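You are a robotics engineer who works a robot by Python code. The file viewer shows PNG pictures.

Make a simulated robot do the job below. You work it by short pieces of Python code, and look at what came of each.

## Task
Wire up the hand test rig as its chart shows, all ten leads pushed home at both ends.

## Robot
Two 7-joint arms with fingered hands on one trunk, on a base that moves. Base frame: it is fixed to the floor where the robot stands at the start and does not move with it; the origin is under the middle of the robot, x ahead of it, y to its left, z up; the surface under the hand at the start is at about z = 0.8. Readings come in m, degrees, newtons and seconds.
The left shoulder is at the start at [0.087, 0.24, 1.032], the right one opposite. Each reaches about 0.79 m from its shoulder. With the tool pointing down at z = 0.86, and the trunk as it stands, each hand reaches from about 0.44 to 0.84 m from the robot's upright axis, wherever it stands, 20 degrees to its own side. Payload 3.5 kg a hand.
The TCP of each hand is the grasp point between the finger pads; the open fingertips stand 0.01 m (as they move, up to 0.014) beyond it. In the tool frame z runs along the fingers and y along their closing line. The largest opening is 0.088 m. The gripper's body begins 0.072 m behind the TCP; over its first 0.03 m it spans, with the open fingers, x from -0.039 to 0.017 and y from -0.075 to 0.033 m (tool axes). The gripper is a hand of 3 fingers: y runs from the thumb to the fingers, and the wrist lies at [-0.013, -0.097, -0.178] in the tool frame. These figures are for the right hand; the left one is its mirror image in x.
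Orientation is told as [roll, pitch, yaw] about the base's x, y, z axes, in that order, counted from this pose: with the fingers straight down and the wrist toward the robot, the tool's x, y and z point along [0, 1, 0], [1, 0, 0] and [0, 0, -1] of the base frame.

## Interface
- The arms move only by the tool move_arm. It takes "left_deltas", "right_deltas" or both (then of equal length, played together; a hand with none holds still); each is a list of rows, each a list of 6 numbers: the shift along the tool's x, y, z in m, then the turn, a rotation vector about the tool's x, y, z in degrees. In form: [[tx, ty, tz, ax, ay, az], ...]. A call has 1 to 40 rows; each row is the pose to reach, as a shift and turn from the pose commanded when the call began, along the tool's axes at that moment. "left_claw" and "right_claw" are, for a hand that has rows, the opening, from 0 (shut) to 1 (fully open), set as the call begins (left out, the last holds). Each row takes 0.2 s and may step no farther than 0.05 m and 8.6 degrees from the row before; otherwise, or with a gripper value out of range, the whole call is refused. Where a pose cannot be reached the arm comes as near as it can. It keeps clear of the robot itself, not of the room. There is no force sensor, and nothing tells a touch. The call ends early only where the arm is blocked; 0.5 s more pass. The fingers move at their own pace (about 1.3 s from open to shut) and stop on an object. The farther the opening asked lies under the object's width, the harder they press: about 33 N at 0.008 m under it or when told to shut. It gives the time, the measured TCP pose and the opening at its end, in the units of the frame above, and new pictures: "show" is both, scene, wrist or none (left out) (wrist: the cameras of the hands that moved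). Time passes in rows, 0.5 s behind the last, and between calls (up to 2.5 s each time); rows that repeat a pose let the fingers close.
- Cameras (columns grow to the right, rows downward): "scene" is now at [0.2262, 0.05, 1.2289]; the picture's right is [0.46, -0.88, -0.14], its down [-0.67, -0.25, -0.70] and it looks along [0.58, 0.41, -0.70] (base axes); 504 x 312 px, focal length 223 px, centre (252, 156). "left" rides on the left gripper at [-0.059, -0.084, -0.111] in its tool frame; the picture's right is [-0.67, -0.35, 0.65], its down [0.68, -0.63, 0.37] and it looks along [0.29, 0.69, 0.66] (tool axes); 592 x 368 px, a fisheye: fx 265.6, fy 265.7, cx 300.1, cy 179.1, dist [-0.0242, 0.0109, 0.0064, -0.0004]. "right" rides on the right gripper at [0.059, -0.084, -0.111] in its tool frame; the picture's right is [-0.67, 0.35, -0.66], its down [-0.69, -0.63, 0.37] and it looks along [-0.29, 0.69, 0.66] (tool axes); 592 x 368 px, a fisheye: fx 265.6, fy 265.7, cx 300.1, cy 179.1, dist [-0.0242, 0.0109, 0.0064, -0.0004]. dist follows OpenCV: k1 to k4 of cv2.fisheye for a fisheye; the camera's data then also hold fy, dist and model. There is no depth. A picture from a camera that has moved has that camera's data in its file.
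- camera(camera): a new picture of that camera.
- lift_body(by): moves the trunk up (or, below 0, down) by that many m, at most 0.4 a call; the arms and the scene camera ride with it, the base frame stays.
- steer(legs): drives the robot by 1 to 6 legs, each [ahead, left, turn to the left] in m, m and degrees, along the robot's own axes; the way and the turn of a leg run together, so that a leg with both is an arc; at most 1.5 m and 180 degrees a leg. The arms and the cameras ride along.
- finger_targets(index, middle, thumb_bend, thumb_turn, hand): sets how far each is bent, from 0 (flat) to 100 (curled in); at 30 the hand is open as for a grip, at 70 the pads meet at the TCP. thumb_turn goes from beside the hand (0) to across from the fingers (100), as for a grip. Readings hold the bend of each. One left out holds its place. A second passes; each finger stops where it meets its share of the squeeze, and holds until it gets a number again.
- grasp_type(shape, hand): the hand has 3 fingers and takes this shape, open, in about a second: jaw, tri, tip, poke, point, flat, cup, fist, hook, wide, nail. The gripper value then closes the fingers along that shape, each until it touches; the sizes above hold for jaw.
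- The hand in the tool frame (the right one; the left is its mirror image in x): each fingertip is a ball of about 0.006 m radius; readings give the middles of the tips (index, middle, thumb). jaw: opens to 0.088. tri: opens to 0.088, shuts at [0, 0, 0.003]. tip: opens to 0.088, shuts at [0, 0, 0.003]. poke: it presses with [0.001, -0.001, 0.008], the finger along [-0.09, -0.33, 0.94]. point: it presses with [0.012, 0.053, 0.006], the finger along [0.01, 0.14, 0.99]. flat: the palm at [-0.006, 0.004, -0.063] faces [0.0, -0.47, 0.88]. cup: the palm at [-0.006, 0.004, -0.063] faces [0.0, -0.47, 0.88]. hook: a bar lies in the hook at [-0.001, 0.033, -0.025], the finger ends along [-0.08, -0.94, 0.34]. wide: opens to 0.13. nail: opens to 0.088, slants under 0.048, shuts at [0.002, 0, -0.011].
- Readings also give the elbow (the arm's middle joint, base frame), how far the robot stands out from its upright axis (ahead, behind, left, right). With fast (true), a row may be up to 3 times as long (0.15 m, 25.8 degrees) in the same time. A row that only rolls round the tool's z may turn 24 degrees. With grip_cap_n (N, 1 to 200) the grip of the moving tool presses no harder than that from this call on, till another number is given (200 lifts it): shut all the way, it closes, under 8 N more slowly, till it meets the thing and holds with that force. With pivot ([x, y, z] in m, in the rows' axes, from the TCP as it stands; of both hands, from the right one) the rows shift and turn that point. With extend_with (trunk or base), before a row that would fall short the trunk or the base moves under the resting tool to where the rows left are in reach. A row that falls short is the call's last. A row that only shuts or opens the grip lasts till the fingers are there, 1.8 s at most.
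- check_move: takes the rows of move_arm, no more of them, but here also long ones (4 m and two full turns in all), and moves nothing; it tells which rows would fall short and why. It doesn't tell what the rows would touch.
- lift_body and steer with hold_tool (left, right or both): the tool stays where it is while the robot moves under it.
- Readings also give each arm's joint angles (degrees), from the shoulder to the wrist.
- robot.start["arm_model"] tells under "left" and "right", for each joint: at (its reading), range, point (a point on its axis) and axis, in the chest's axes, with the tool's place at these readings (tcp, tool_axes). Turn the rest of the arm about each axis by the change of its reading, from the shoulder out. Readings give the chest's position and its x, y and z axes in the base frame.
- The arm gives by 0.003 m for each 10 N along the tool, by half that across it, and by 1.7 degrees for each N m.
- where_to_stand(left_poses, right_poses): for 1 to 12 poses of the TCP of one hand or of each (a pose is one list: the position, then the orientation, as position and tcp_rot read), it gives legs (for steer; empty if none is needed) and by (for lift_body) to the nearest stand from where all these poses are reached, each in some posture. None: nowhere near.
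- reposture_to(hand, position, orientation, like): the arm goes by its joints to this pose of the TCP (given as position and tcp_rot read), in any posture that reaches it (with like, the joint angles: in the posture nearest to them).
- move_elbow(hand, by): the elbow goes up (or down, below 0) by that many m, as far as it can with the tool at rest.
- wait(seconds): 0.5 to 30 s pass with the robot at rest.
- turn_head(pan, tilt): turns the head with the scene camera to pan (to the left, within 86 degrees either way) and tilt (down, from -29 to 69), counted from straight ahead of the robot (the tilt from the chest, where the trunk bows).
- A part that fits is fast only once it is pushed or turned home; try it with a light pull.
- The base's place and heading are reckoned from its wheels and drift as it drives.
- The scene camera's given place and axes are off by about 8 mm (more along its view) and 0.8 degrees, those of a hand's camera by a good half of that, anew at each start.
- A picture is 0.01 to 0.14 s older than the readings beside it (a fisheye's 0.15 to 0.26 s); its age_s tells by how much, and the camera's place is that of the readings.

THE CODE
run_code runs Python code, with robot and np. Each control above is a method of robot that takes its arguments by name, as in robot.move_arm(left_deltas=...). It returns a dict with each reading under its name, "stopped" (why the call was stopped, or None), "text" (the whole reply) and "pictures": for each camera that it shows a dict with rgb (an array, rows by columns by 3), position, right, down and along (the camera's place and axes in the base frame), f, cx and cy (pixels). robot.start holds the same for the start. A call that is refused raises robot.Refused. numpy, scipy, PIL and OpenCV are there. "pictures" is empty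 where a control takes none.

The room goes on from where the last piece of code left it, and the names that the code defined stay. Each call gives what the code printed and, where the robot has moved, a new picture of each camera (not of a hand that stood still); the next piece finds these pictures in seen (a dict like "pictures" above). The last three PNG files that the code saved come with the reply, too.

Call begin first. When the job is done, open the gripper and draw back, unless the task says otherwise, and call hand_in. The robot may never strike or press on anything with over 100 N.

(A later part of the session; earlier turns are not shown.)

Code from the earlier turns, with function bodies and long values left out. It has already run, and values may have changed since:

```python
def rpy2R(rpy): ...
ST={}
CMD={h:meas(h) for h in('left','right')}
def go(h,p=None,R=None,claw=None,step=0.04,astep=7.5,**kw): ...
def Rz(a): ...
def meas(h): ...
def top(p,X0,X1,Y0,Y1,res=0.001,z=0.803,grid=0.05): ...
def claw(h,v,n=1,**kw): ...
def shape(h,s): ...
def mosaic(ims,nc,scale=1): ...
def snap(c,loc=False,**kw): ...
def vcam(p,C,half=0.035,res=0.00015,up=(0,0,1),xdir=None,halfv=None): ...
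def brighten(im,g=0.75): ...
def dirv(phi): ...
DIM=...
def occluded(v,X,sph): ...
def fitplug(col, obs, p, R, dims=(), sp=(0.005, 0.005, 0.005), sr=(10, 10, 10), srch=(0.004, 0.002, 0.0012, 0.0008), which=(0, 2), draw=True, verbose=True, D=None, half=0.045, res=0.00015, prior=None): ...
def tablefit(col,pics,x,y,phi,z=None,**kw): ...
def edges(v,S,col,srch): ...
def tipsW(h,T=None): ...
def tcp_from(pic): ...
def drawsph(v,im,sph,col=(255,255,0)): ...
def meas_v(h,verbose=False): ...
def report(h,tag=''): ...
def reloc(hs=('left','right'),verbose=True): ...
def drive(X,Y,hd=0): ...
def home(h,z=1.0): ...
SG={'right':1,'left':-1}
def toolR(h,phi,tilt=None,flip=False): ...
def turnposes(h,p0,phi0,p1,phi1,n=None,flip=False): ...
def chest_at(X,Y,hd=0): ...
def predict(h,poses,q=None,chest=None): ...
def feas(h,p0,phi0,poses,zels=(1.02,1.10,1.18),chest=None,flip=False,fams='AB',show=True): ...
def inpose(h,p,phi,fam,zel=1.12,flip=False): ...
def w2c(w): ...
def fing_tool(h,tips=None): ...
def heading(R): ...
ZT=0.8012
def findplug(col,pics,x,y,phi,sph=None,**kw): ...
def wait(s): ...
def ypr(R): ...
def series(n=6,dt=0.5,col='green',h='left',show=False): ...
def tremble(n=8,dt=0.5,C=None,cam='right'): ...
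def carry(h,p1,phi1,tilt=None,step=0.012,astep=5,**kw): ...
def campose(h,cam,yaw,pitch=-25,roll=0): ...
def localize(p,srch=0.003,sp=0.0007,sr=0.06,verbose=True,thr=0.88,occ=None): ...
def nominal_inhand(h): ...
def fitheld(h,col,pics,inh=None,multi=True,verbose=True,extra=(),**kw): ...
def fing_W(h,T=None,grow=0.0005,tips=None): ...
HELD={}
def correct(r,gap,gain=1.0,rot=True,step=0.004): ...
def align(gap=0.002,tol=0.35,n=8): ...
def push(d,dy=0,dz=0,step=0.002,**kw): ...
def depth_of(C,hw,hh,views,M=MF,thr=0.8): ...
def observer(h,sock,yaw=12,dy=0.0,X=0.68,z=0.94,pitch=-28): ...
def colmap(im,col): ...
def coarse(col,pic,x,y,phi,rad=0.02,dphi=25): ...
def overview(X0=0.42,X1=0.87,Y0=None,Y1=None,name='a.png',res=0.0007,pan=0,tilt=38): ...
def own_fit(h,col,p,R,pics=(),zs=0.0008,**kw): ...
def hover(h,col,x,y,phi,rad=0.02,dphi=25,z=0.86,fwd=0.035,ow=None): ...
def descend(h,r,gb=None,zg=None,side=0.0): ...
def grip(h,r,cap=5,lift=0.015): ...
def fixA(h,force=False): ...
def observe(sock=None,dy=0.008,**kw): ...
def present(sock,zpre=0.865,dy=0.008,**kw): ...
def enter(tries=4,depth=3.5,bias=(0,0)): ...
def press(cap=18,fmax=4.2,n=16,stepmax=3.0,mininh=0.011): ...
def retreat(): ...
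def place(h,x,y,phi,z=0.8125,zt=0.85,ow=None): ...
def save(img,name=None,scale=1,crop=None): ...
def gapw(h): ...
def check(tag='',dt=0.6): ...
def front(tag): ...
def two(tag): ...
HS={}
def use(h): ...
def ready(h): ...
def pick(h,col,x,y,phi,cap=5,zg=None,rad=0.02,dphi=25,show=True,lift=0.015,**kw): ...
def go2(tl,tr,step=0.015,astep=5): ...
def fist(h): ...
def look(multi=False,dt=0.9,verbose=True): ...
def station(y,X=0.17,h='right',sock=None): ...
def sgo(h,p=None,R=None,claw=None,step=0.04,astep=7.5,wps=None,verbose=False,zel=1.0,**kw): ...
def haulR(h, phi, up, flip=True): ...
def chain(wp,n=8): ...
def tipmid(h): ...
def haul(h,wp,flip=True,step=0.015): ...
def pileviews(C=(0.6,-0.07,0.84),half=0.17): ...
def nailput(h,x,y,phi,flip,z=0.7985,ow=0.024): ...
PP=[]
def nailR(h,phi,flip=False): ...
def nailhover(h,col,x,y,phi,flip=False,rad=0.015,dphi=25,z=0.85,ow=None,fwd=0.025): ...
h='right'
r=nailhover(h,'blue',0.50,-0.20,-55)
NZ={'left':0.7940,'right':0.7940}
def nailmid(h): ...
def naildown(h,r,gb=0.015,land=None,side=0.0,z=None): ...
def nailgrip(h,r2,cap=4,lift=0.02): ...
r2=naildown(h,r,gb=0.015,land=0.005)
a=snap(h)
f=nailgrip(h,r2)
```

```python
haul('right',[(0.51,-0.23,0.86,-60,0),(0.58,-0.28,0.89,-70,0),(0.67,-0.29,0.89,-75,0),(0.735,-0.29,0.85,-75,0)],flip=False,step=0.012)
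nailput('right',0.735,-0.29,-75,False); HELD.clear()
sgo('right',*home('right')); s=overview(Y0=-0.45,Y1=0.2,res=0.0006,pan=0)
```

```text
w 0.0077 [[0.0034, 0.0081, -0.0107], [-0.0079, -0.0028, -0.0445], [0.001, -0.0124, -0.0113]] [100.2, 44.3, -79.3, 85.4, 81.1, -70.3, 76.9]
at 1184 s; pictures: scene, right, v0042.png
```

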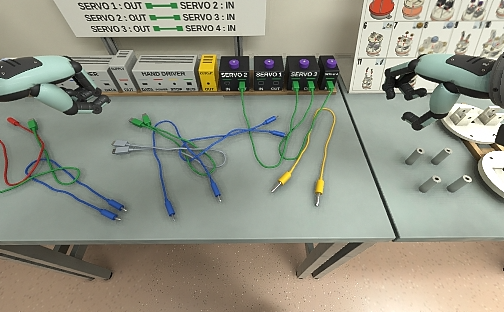

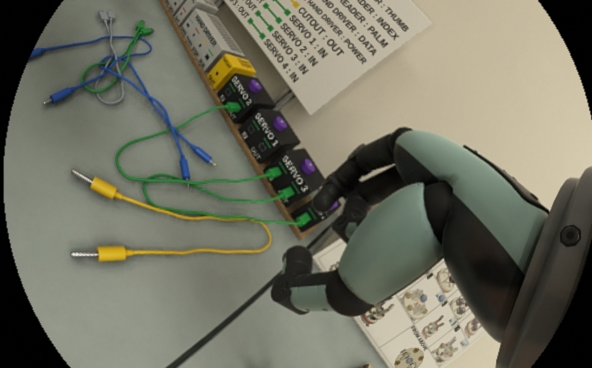

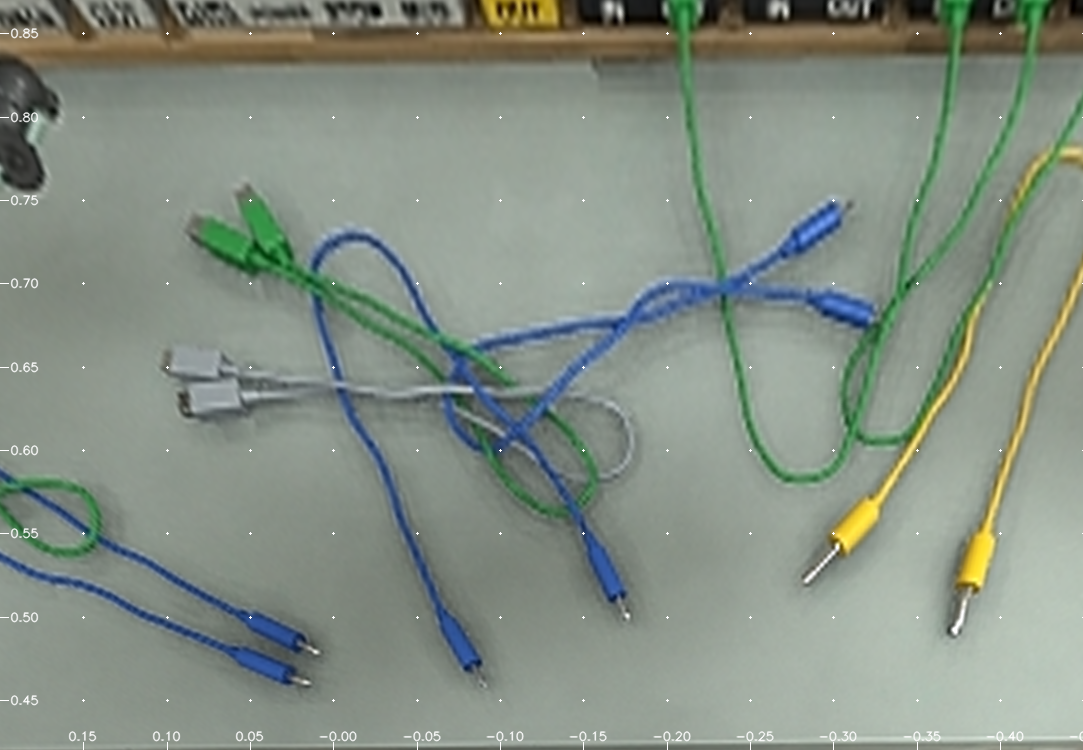

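```python
h='left'; shape(h,'nail')
sgo(h,[0.715,-0.035,0.845],nailR(h,30),claw=w2c(0.016)); wait(0.9); a=snap(h,True)
sgo(h,[0.70,-0.06,0.835],nailR(h,30)); wait(0.9); b=snap(h,True)
save(mosaic([brighten(top(q,0.60,0.77,-0.13,0.07,0.0003,z=0.8035,grid=0.02)) for q in(a,b)],2))
```

```text
loc left 523 n 40 / 41 face 24 med 0.14 d mm [-0.6  1.3 -0.5] deg [-0.06 -0.06  0.11] sd [0.12 0.19 0.14]
loc left 524 n 33 / 33 face 22 med 0.16 d mm [-0.9  0.5  0.1] deg [-0.02 -0.08  0.07] sd [0.14 0.21 0.15]
at 1192 s; pictures: scene, left, v0043.png
```

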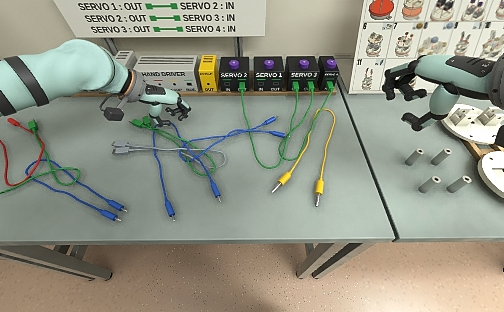

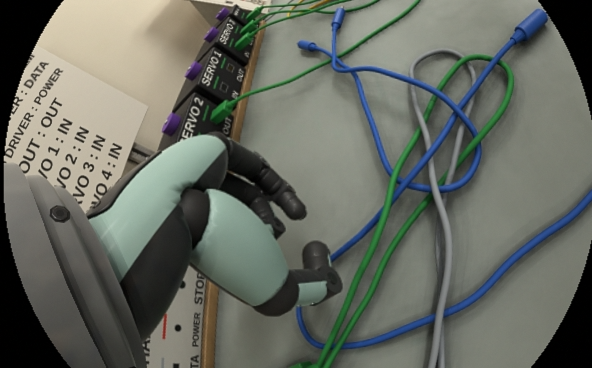

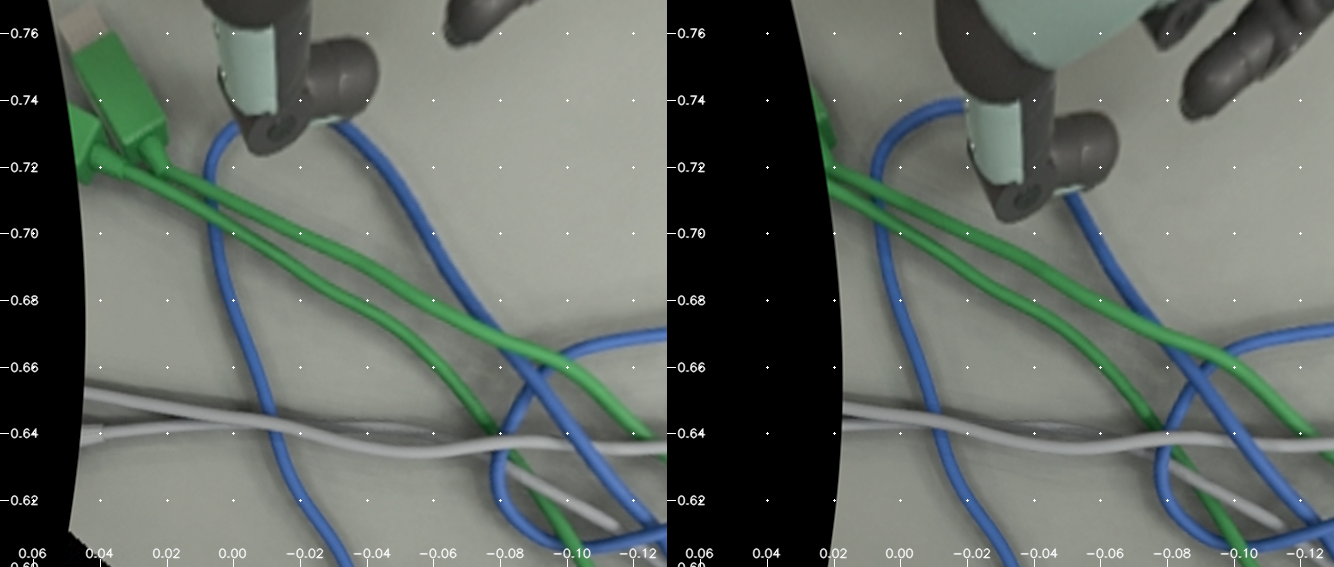

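```python
R=nailR(h,12); gp=np.array([0.7185,-0.046,0.815])-R@nailmid(h)
sgo(h,gp,R,claw=w2c(0.014)); wait(0.5); go(h,[gp[0],gp[1],0.794],None,step=0.005,verbose=False); wait(0.6)
print(meas(h)[0],ST[h+'_fingertips']); a=snap(h)
claw(h,0,n=6,grip_cap_n=5,verbose=False); wait(0.5); print(ST[h+'_gripper_width'],ST[h+'_fingertips'])
go(h,CMD[h][0]+[0,0,0.014],None,step=0.005,verbose=False); wait(0.8); b=snap(h); print(ST[h+'_gripper_width'],ST[h+'_fingertips'])
save(mosaic([brighten(vcam(q,q['tcp'][h][0]+[0,0,0.011],0.04,0.00015)['rgb']) for q in(a,b)],2))
```

```text
[ 0.7222 -0.0452  0.7935] [[-0.0017, 0.0147, -0.011], [0.0069, -0.003, -0.0396], [-0.0028, -0.0133, -0.0124]]
0.0 [[-0.003, 0.0036, -0.0094], [0.0069, -0.0024, -0.0475], [-0.0008, -0.0077, -0.0108]]
0.0 [[-0.003, 0.0036, -0.0094], [0.0063, -0.0035, -0.0472], [-0.0008, -0.0077, -0.0108]]
at 1200 s; pictures: scene, left, v0044.png
```

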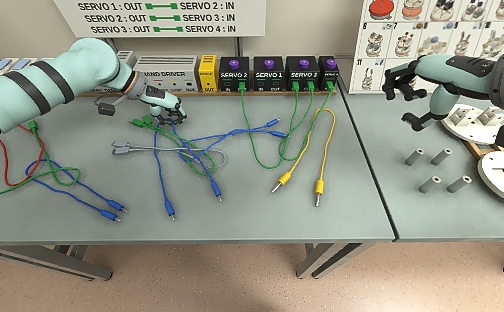

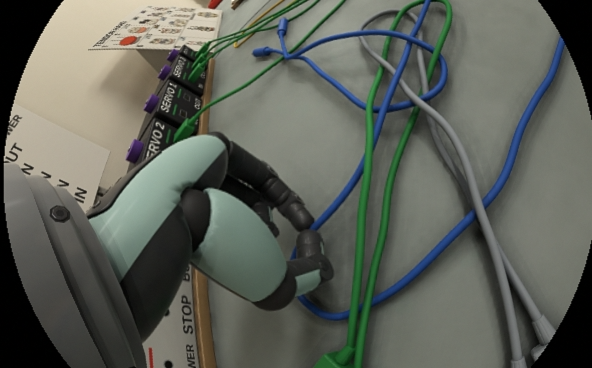

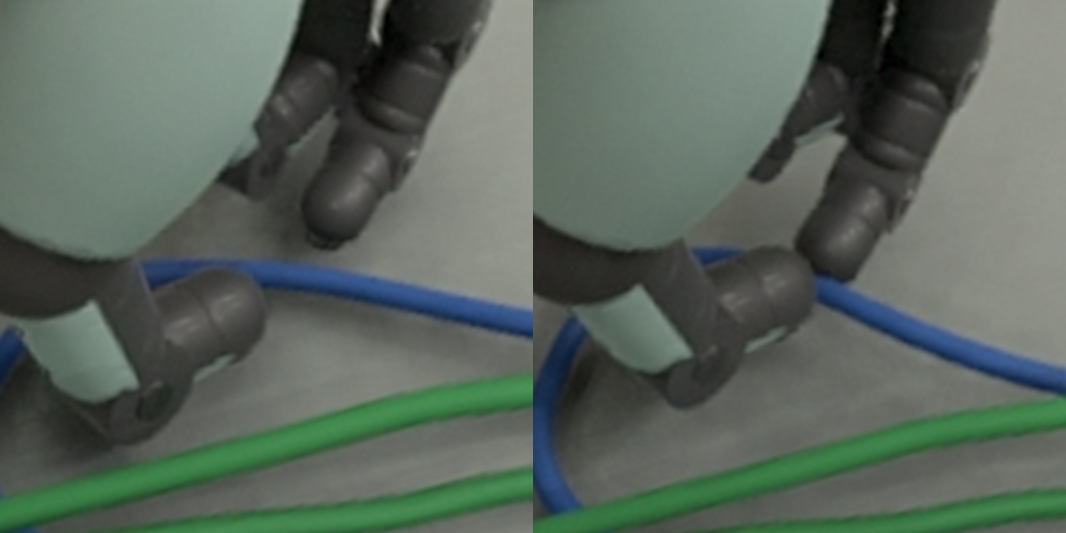

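```python
def tops(X0=0.46,X1=0.82,Y0=-0.33,Y1=0.13,res=0.0007): return brighten(top(snap('scene'),X0,X1,Y0,Y1,res))
ims=[]
for p_ in ([0.765,-0.01,0.825],[0.785,0.03,0.85]):
    sgo(h,p_,None,step=0.008); wait(0.8); ims+=[tops(),brighten(snap(h)['rgb'])]; print(ST[h+'_gripper_width'])
save(mosaic(ims,2))
```

```text
0.0
NOT REACHABLE left left hand would fall short: row 6, 7 (row 6: the arm is stretched; short by 0.006 m and 0.0 degrees; the last pose is in reach with the trunk moved by -0.05 m; with extend_with the robot looks for a place from which the rows are in reach)
Traceback (most recent call last):
  File "code135", line 4, in <module>
    sgo(h,p_,None,step=0.008); wait(0.8); ims+=[tops(),brighten(snap(h)['rgb'])]; print(ST[h+'_gripper_width'])
    ~~~^^^^^^^^^^^^^^^^^^^^^^
  File "code117", line 12, in sgo
    print('NOT REACHABLE',h,t.split('\n')[0]); raise RuntimeError('unreachable')
                                               ^^^^^^^^^^^^^^^^^^^^^^^^^^^^^^^^^
RuntimeError: unreachable
at 1203 s; pictures: scene, left
```

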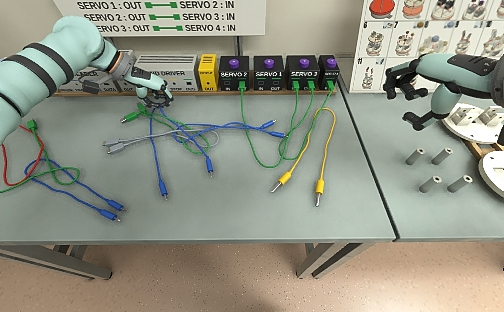

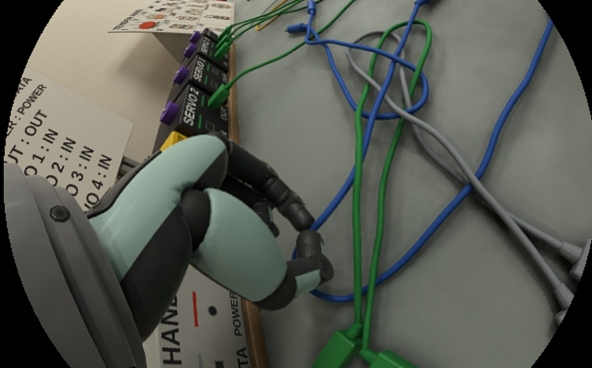

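```python
sgo(h,[0.755,-0.025,0.812],None,step=0.008); go(h,[0.755,-0.025,0.798],None,step=0.005,verbose=False)
claw(h,w2c(0.016),n=4,verbose=False); wait(0.5); go(h,[0.755,-0.025,0.84],None,step=0.01,verbose=False)
sgo(h,*home(h)); s=overview(Y0=-0.42,Y1=0.2,res=0.0006,pan=0)
```

```text
at 1212 s; pictures: scene, left, v0045.png
```

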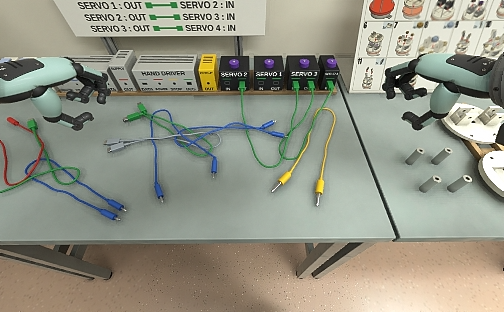

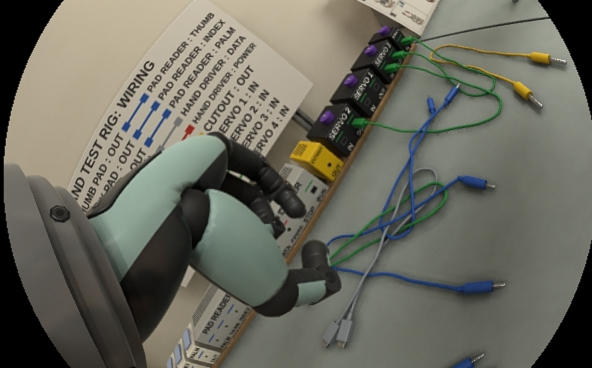

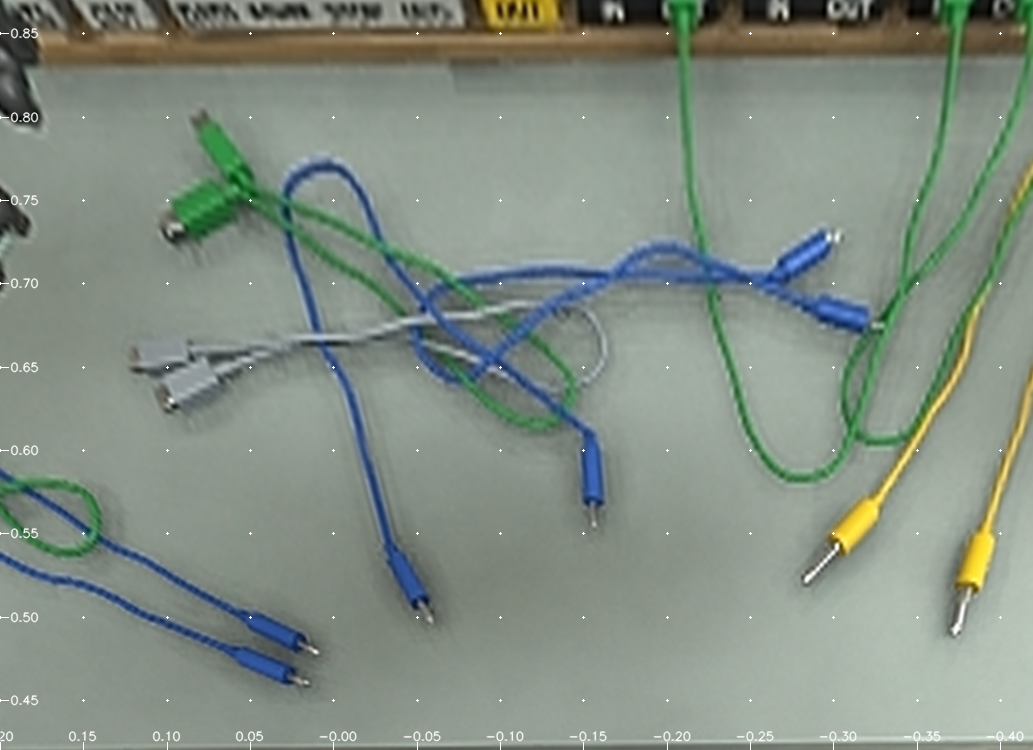

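```python
h='left'; sgo(h,[0.66,-0.2,0.92],nailR(h,-105,True))
r=nailhover(h,'blue',0.682,-0.303,-105,flip=True,fwd=0.03)
save(mosaic(r['ims']+[brighten(top(r['pic'],0.62,0.76,-0.37,-0.2,0.0003,z=0.806))],2))
```

```text
fit blue p [ 0.6792 -0.3278  0.807 ] ypr [-106.6   -0.1    0. ] sd mm [0.38 0.25 0.81] deg [0.01 2.26 1.14] inl [105] of [106] {}
score 0.88
at 1216 s; pictures: scene, left, v0046.png
```

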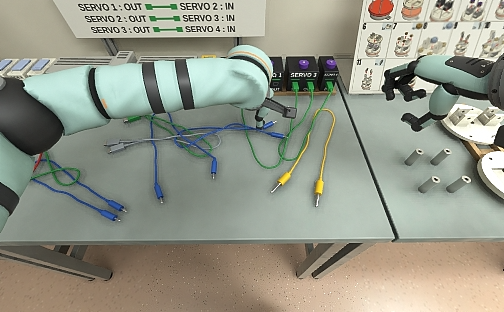

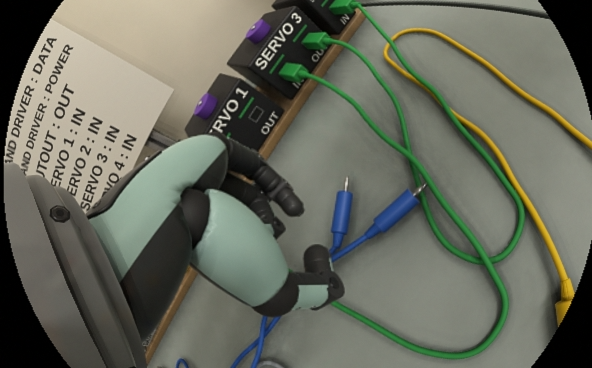

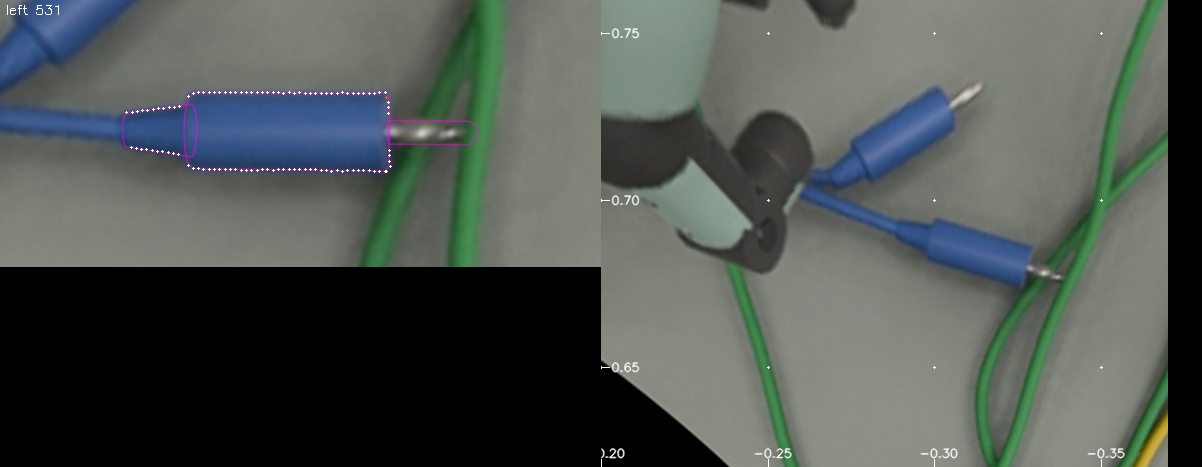

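```python
r2=naildown(h,r,gb=0.018)
claw(h,0,n=6,grip_cap_n=4,verbose=False); wait(0.5); print(ST[h+'_gripper_width'])
go(h,CMD[h][0]+dirv(73)*0.012+[0,0,0.003],None,step=0.004,verbose=False)
haul(h,[(0.66,-0.295,0.82,-110,0),(0.60,-0.275,0.85,-120,0)],step=0.01); ims=[tops()]
assert ST[h+'_gripper_width']>0.005
haul(h,[(0.54,-0.22,0.90,-140,0),(0.51,-0.13,0.93,-165,0)],step=0.012); ims+=[tops()]
save(mosaic(ims,2))
```

```text
fit blue p [ 0.6803 -0.3271  0.8071] ypr [-106.3    0.5    0. ] sd mm [0.42 0.17 0.61] deg [0.01 2.08 1.51] inl [73] of [73] {}
xy err [ 0.2 -0.5  0. ]
down [ 0.6872 -0.3095  0.7954] [[-0.0018, 0.0177, -0.011], [0.0074, -0.0031, -0.0397], [-0.0005, -0.0186, -0.0117]]
0.0094
w 0.0085 [[-0.0035, 0.0086, -0.0112], [0.0071, -0.0031, -0.0462], [-0.0013, -0.0123, -0.0122]] [99.4, 41.8, -76.8, 110.3, 77.7, -80.9, 90.8]
w 0.0069 [[-0.0035, 0.0086, -0.0112], [0.0071, -0.0031, -0.0462], [-0.0021, -0.0115, -0.0112]] [90.6, 78.9, -59.9, 129.1, 120.4, -64.2, 13.7]
at 1231 s; pictures: scene, left, v0047.png
```

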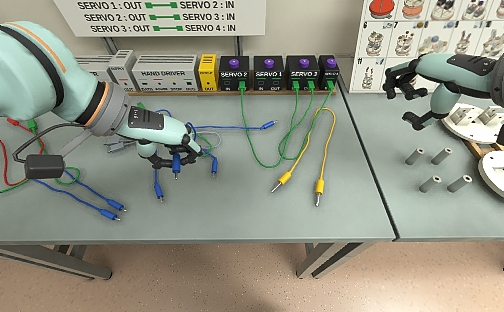

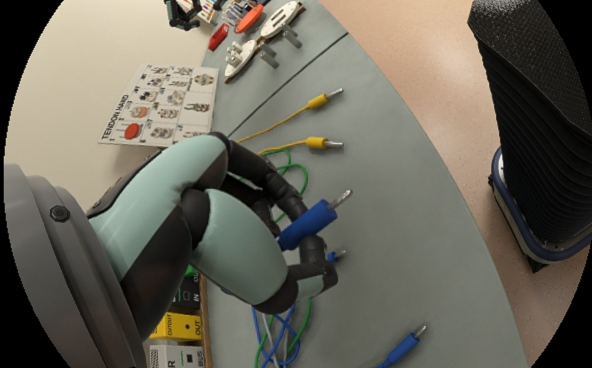

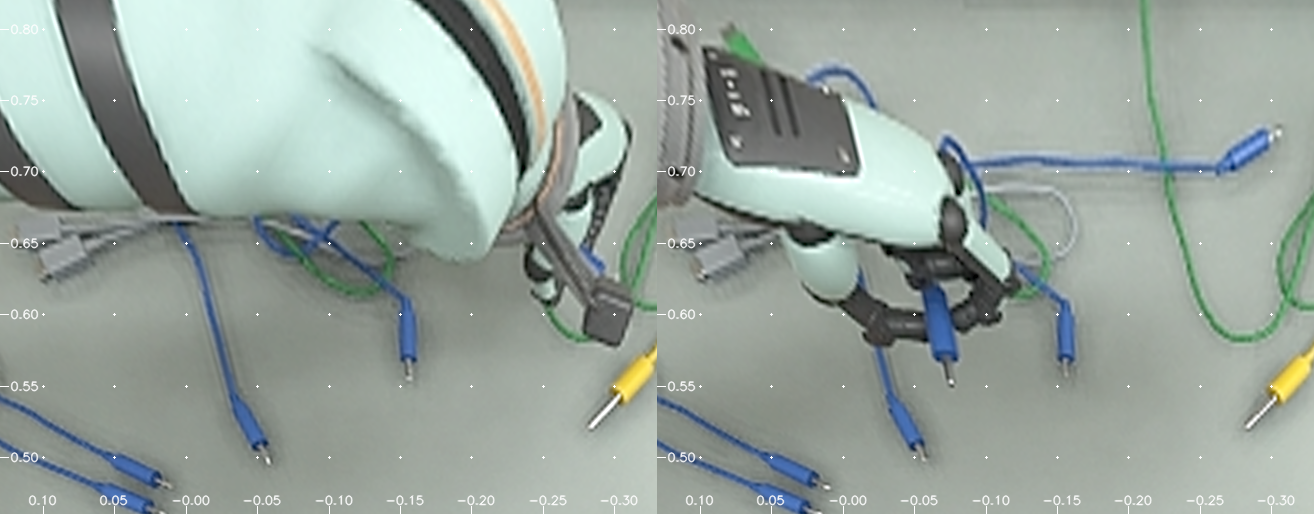

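```python
haul(h,[(0.51,-0.03,0.915,-190,0),(0.54,0.06,0.87,-210,0)],step=0.012); ims=[tops(0.46,0.82,-0.3,0.2)]
save(mosaic(ims+[brighten(snap('left')['rgb'])],2))
```

```text
w 0.0069 [[-0.0035, 0.0086, -0.0112], [0.0071, -0.0031, -0.0462], [-0.0019, -0.0119, -0.0116]] [74.9, 85.4, -58.2, 97.7, 164.1, -105.0, -58.8]
at 1236 s; pictures: scene, left, v0048.png
```

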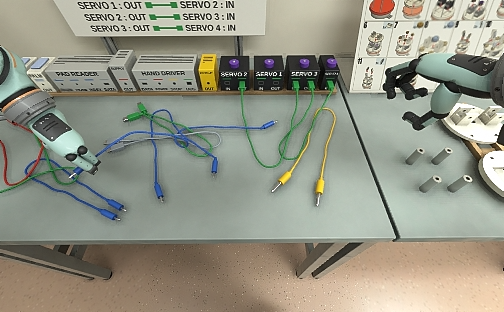

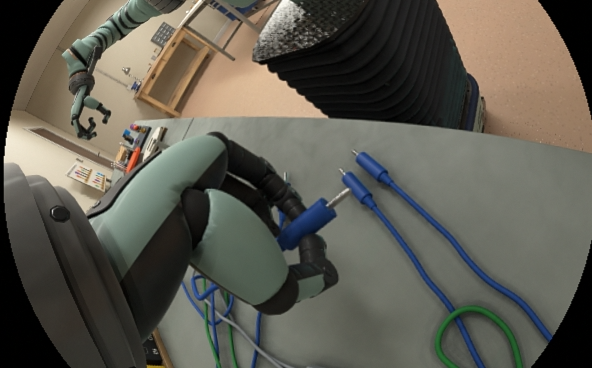

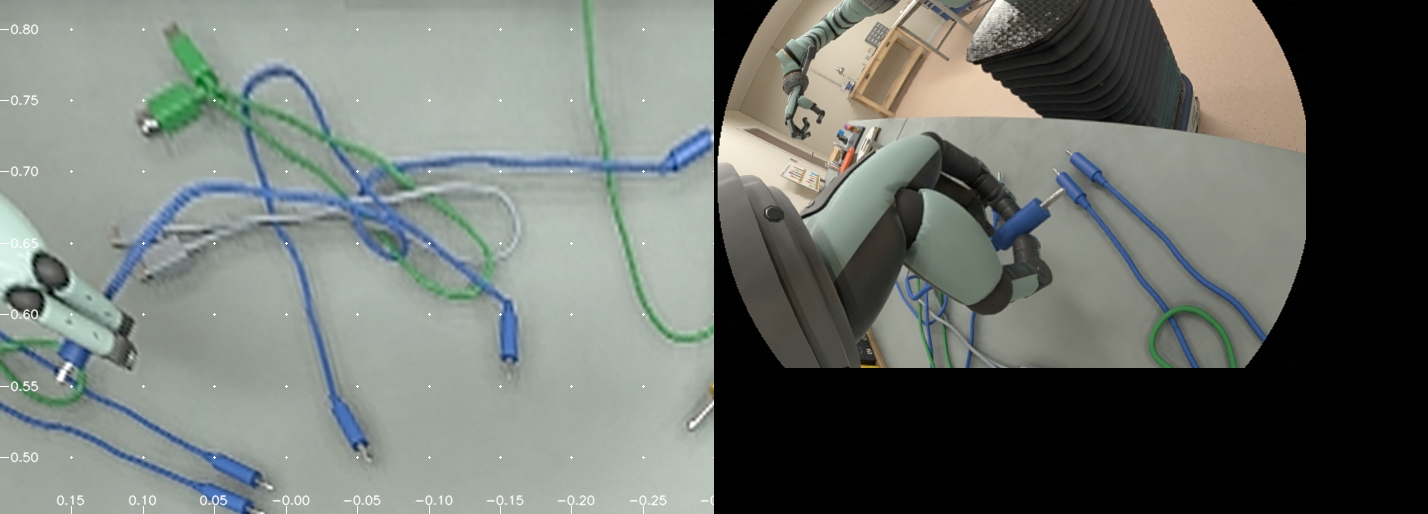

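```python
haul(h,[(0.49,0.03,0.86,-195,0)],step=0.012)
fist('right')
p_,R_=campose('right',[0.53,-0.17,0.96],45,-8); print(p_)
sgo('right',wps=[([0.60,-0.30,0.93],rpy2R([0,-15,45])),(p_,R_)]); wait(0.8); b=snap('right'); a=snap('left')
save(mosaic([brighten(vcam(q,[0.645,-0.05,0.82],0.11,0.00035,xdir=(0,-1,0))['rgb']) for q in(a,b)],2))
```

```text
w 0.0069 [[-0.0024, 0.0073, -0.0119], [0.0071, -0.0031, -0.0462], [-0.0019, -0.0119, -0.0116]] [66.2, 96.2, -54.9, 116.6, 154.5, -79.5, -54.9]
[ 0.6366 -0.1461  0.8683]
at 1245 s; pictures: scene, right, left, v0049.png
```

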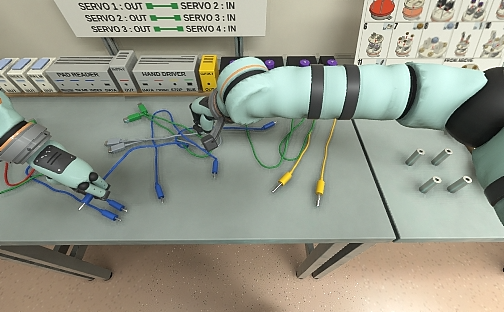

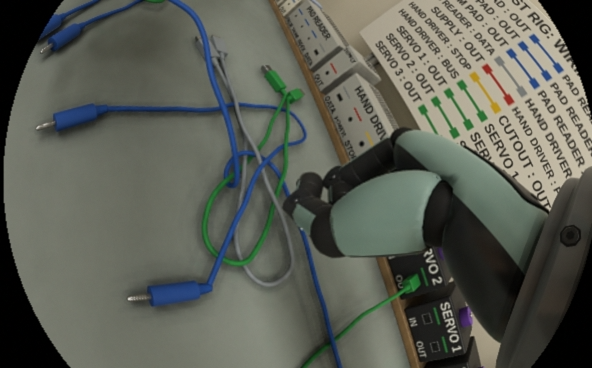

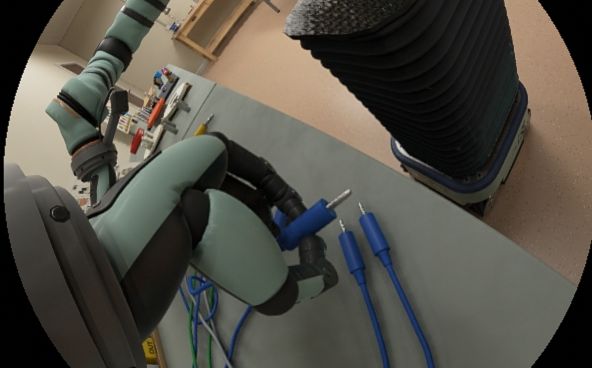

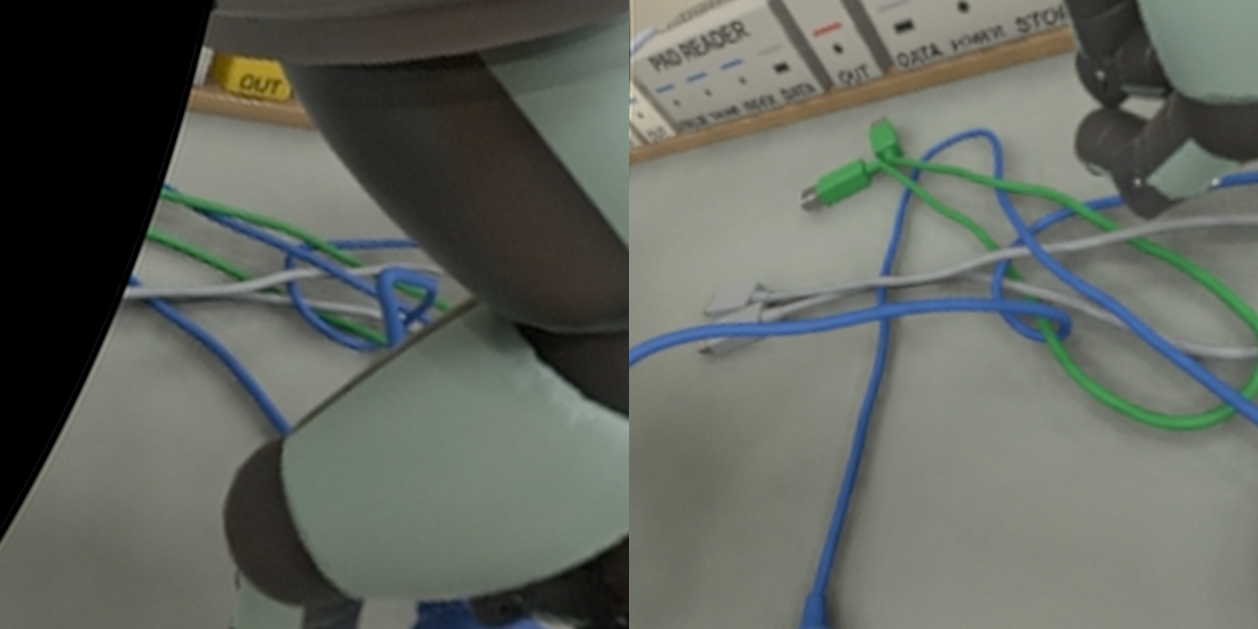

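```python
haul(h,[(0.475,0.10,0.84,-205,0)],step=0.012)
nailput('left',0.472,0.112,-205,True); sgo('left',wps=[(CMD['left'][0]+[0.04,0,0.08],None),home('left')])
sgo('right',*home('right'))
drive(0.15,0.0,0)
sgo('right',[0.73,-0.02,0.92],rpy2R([0,-22,-12])); reloc(('right',))
p_,R_=campose('right',[0.66,0.02,0.95],10,-8); sgo('right',p_,R_); wait(0.9); b=snap('right',True)
save(mosaic([brighten(top(b,0.70,0.83,0.0,0.14,0.00022,z=0.807,grid=0.02)),brighten(vcam(b,[0.765,0.07,0.807],0.055,0.0002)['rgb'])],2))
```

```text
w 0.006 [[-0.0037, 0.0073, -0.0107], [0.0071, -0.0031, -0.0462], [-0.0008, -0.012, -0.0113]] [59.9, 100.3, -55.7, 110.0, 161.2, -89.8, -71.7]
NOT REACHABLE left left hand would fall short: row 1, 2, 3 (row 1: joint 5 at its end (1 is at the shoulder); short by 0.026 m and 0.0 degrees; another posture of the arm reaches the last pose; with extend_with the robot looks for a place from which the rows are in reach)
Traceback (most recent call last):
  File "code141", line 2, in <module>
    nailput('left',0.472,0.112,-205,True); sgo('left',wps=[(CMD['left'][0]+[0.04,0,0.08],None),home('left')])
                                           ~~~^^^^^^^^^^^^^^^^^^^^^^^^^^^^^^^^^^^^^^^^^^^^^^^^^^^^^^^^^^^^^^^
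  File "code117", line 12, in sgo
    print('NOT REACHABLE',h,t.split('\n')[0]); raise RuntimeError('unreachable')
                                               ^^^^^^^^^^^^^^^^^^^^^^^^^^^^^^^^^
RuntimeError: unreachable
at 1255 s; pictures: scene, left
```

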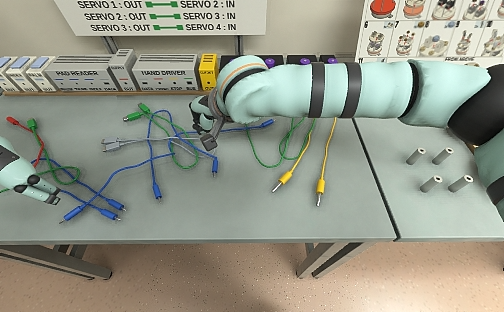

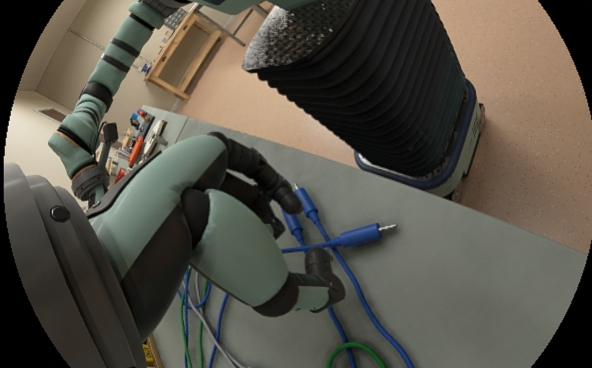

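```python
sgo('left',wps=[(CMD['left'][0]+[0.01,-0.02,0.02],nailR('left',-170,True)),(CMD['left'][0]+[0.05,-0.08,0.09],nailR('left',-160,True)),home('left')])
sgo('right',*home('right'))
drive(0.15,0.0,0)
sgo('right',[0.73,-0.02,0.92],rpy2R([0,-22,-12])); reloc(('right',))
p_,R_=campose('right',[0.66,0.02,0.95],10,-8); sgo('right',p_,R_); wait(0.9); b=snap('right',True)
save(mosaic([brighten(top(b,0.70,0.83,0.0,0.14,0.00022,z=0.807,grid=0.02)),brighten(vcam(b,[0.765,0.07,0.807],0.055,0.0002)['rgb'])],2))
```

```text
loc right 539 n 60 / 60 face 26 med 0.06 d mm [1.9 3.2 0.6] deg [-0.01  0.05 -0.09] sd [0.06 0.13 0.12]
reloc: base [ 0.1426 -0.0018  0.1939] -> [0.1444 0.0022 0.101 ]
loc right 540 n 77 / 78 face 56 med 0.06 d mm [ 1.1 -0.2  0.4] deg [-0.    0.01 -0.02] sd [0.04 0.08 0.07]
at 1270 s; pictures: scene, right, left, v0050.png
```

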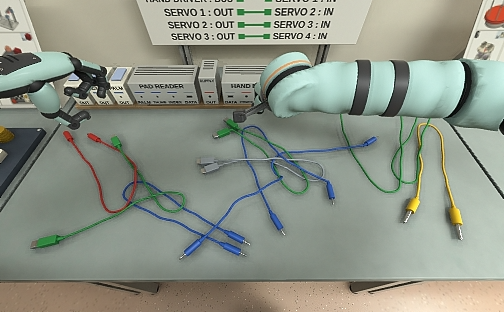

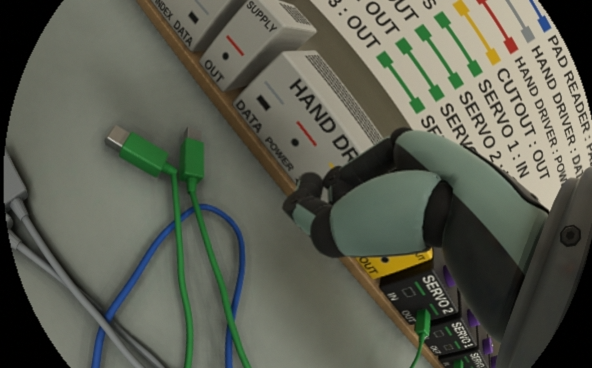

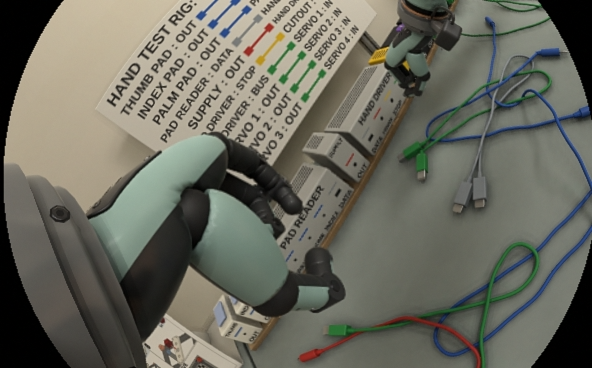

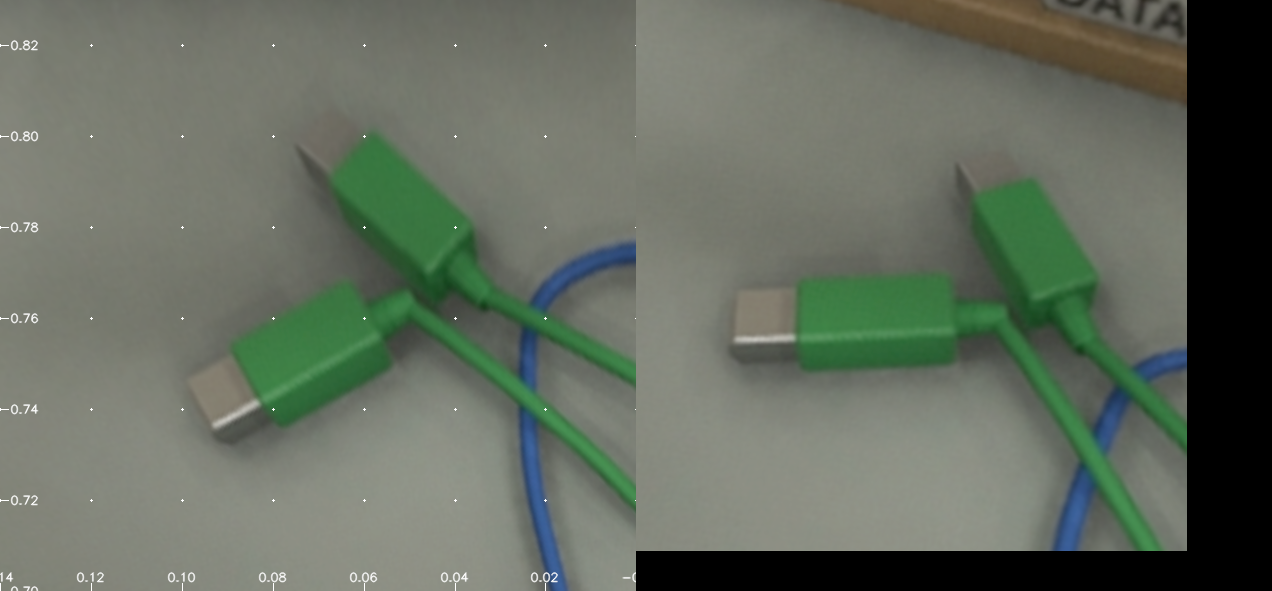

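```python
def tryp(h,wp,flip,bases,fams='AB'):
    ps=[(p,haulR(h,a,u,flip)) for p,a,u in chain(wp,10)]
    for bx,by in bases:
        o=feas(h,np.array(wp[0][:3]),wp[0][3],ps,flip=flip,chest=chest_at(bx,by),fams=fams,show=False)
        print(h,'flip',flip,(bx,by),[(a[0],a[1],round(float(a[3]),3),int(a[4])) for a in o])
WG=[(0.785,0.055,0.795,42,0),(0.78,0.03,0.86,30,0),(0.76,-0.1,0.93,-20,0),(0.72,-0.25,0.90,-70,0),(0.60,-0.32,0.85,-100,0)]
tryp('right',WG,False,[(0.144,0.0),(0.17,0.0),(0.17,0.08),(0.17,-0.08)])
WB2=[(0.585,-0.152,0.795,180,0),(0.59,-0.12,0.90,160,0),(0.68,0.0,0.97,110,0),(0.78,0.12,0.86,80,0),(0.79,0.17,0.8,80,0)]
for fl in (True,False): tryp('left',WB2,fl,[(0.144,0.0),(0.17,0.0),(0.17,0.08),(0.17,-0.08)])
```

```text
right flip False (0.144, 0.0) []
right flip False (0.17, 0.0) []
right flip False (0.17, 0.08) [('A', 1.02, 0.069, 1), ('A', 1.1, 0.069, 1), ('A', 1.18, 0.069, 1), ('B', 1.02, 0.013, 1), ('B', 1.1, 0.062, 1), ('B', 1.18, 0.062, 1)]
right flip False (0.17, -0.08) []
left flip True (0.144, 0.0) [('A', 1.02, 0.051, 1), ('A', 1.1, 0.051, 1), ('A', 1.18, 0.051, 1), ('B', 1.02, 0.057, 1), ('B', 1.1, 0.057, 1), ('B', 1.18, 0.057, 1)]
left flip True (0.17, 0.0) [('A', 1.02, 0.018, 1), ('A', 1.1, 0.018, 1), ('A', 1.18, 0.018, 1), ('B', 1.02, 0.021, 1), ('B', 1.18, 0.021, 1)]
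left flip True (0.17, 0.08) [('A', 1.02, 0.047, 1), ('A', 1.1, 0.047, 1), ('B', 1.02, 0.058, 1), ('B', 1.1, 0.058, 1)]
left flip True (0.17, -0.08) [('A', 1.02, 0.008, 1), ('A', 1.1, 0.008, 1), ('A', 1.18, 0.008, 1), ('B', 1.02, 0.007, 1), ('B', 1.1, 0.007, 1), ('B', 1.18, 0.007, 1)]
left flip False (0.144, 0.0) []
left flip False (0.17, 0.0) []
left flip False (0.17, 0.08) []
left flip False (0.17, -0.08) []
at 1270 s; pictures: none, as the robot has not moved
```

```python
def W_(u0,u1,ph1): return [(0.788,0.057,0.797,42,u0),(0.775,0.03,0.85,30,u0),(0.76,-0.1,0.89,(30+ph1)/2,u1),(0.765,-0.27,0.85,ph1,u1),(0.765,-0.27,0.80,ph1,u1)]
bs=[(0.17,0.05),(0.17,-0.05),(0.17,-0.15)]
tryp('right',W_(25,10,-70),False,bs); tryp('right',W_(0,0,-30),True,bs)
tryp('left',W_(0,15,-20),False,[(0.17,-0.15),(0.17,-0.25),(0.17,-0.32)])
```

```text
right flip False (0.17, 0.05) []
right flip False (0.17, -0.05) []
right flip False (0.17, -0.15) []
right flip True (0.17, 0.05) [('A', 1.02, 0.017, 1), ('A', 1.1, 0.017, 1), ('B', 1.02, 0.0, 3), ('B', 1.1, 0.0, 25)]
right flip True (0.17, -0.05) []
right flip True (0.17, -0.15) []
left flip False (0.17, -0.15) [('A', 1.02, 0.0, 39), ('A', 1.1, 0.0, 27), ('A', 1.18, 0.0, 1), ('B', 1.02, 0.0, 11), ('B', 1.1, 0.0, 7)]
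left flip False (0.17, -0.25) [('A', 1.02, 0.0, 33), ('A', 1.1, 0.0, 15), ('A', 1.18, 0.0, 1), ('B', 1.02, 0.0, 34), ('B', 1.1, 0.0, 40)]
left flip False (0.17, -0.32) [('A', 1.02, 0.0, 25), ('A', 1.1, 0.0, 1), ('A', 1.18, 0.0, 1), ('B', 1.02, 0.0, 48), ('B', 1.1, 0.0, 37)]
at 1270 s; pictures: none, as the robot has not moved
```

```python
sgo('right',*home('right')); ready('left')
station(-0.15,h='left'); h='left'; HELD.clear()
r=hover(h,'green',0.782,0.052,42,0.012,20,ow=0.024); assert r['ninl'][0]>50 and abs(ypr(r['R'])[2])<15
r2=descend(h,r,gb=0.0125); f=grip(h,r2,4); check('up')
save(mosaic(r['ims']+r2['ims']+f['ims'],2))
```

```text
loc left 541 n 72 / 72 face 31 med 0.09 d mm [-1.6 -2.6  0.2] deg [-0.02 -0.18 -0.06] sd [0.04 0.11 0.1 ]
reloc: base [ 0.1702 -0.1464  0.401 ] -> [ 0.1685 -0.1485  0.3391]
fit green p [0.7902 0.0613 0.807 ] ypr [45.5  2.7 -5.9] sd mm [0.26 0.18 0.59] deg [1.   1.23 0.48] inl [121] of [128] {}
coarse score 0.45
fit green p [0.7905 0.0614 0.8077] ypr [46.8 -0.5 -4.3] sd mm [0.34 0.14 0.35] deg [1.87 1.6  0.93] inl [95] of [99] {}
xy error mm [-1.5 -1.6  0. ]
w 0.0114 [[-0.0091, 0.0107, 0.0026], [0.0071, 0.0111, 0.0038], [0.0, -0.0125, 0.0024]] inh [12.2  0.8  5.9] ypr [47.3 -1.1 -3.2] inl [69] [71]
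up gap 23.4 w 0.0114 [65.0, 65.0, 64.0, 100.0] inh [12.2  0.9  6. ] rel [ 2.1 -0.9 -3. ] inl [67] OK
at 1294 s; pictures: scene, right, left, v0051.png
```

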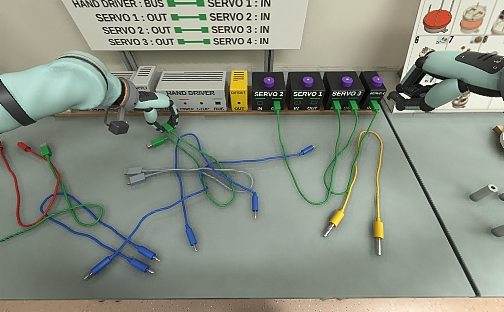

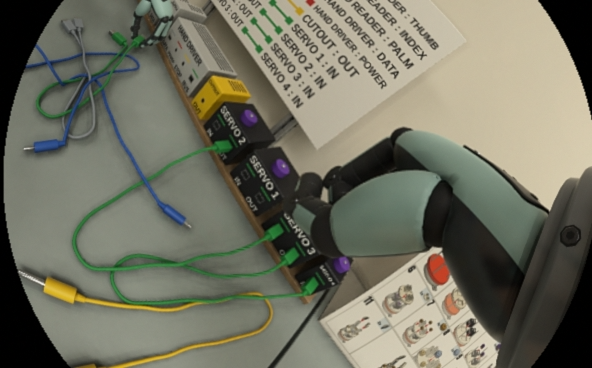

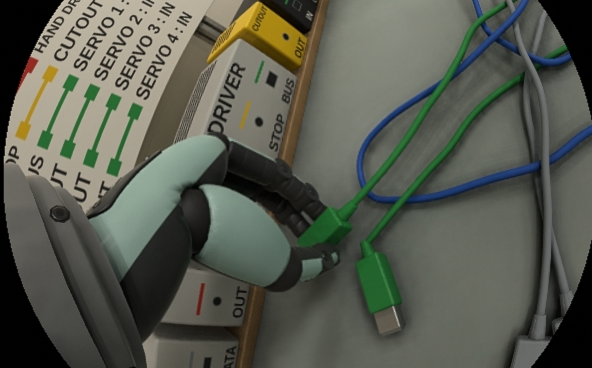

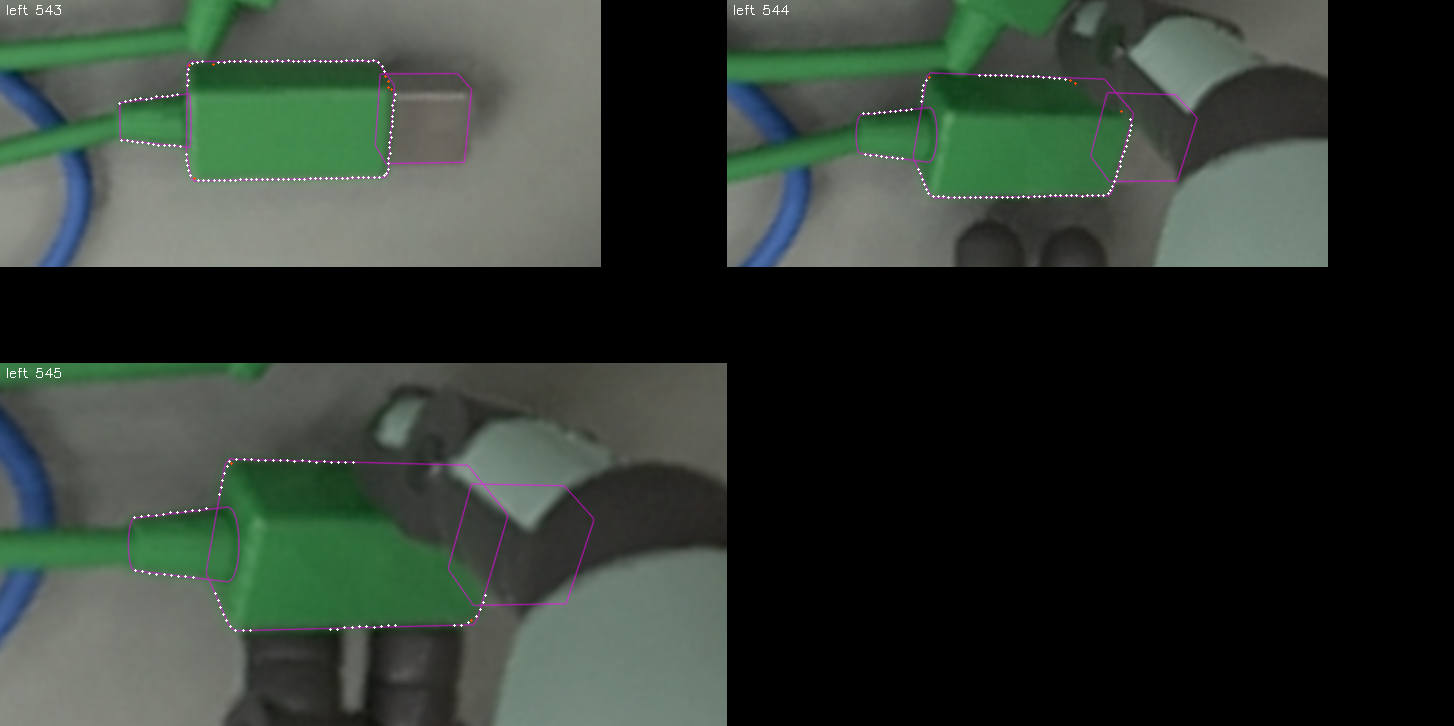

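```python
def arc(h,wp,step=0.012,tilt=None):
    sgo(h,wps=[(np.array(w[:3]),toolR(h,w[3],tilt)) for w in wp],step=step,astep=5)
arc(h,[(0.775,0.0,0.89,25),(0.772,-0.1,0.93,0),(0.768,-0.2,0.90,-20),(0.765,-0.26,0.85,-30)]); check('arc')
place(h,0.765,-0.26,-30,ow=0.024)
sgo(h,wps=[([0.74,-0.2,0.92],toolR(h,0)),home(h)]); s=overview(Y0=-0.42,Y1=0.2,res=0.0006,pan=0)
```

```text
arc gap 24.7 w 0.0115 [65.0, 66.0, 64.0, 100.0] inh [12.5  0.   4.7] rel [ 1.7 -3.2 -3.5] inl [76] OK
at 1312 s; pictures: scene, left, v0052.png
```

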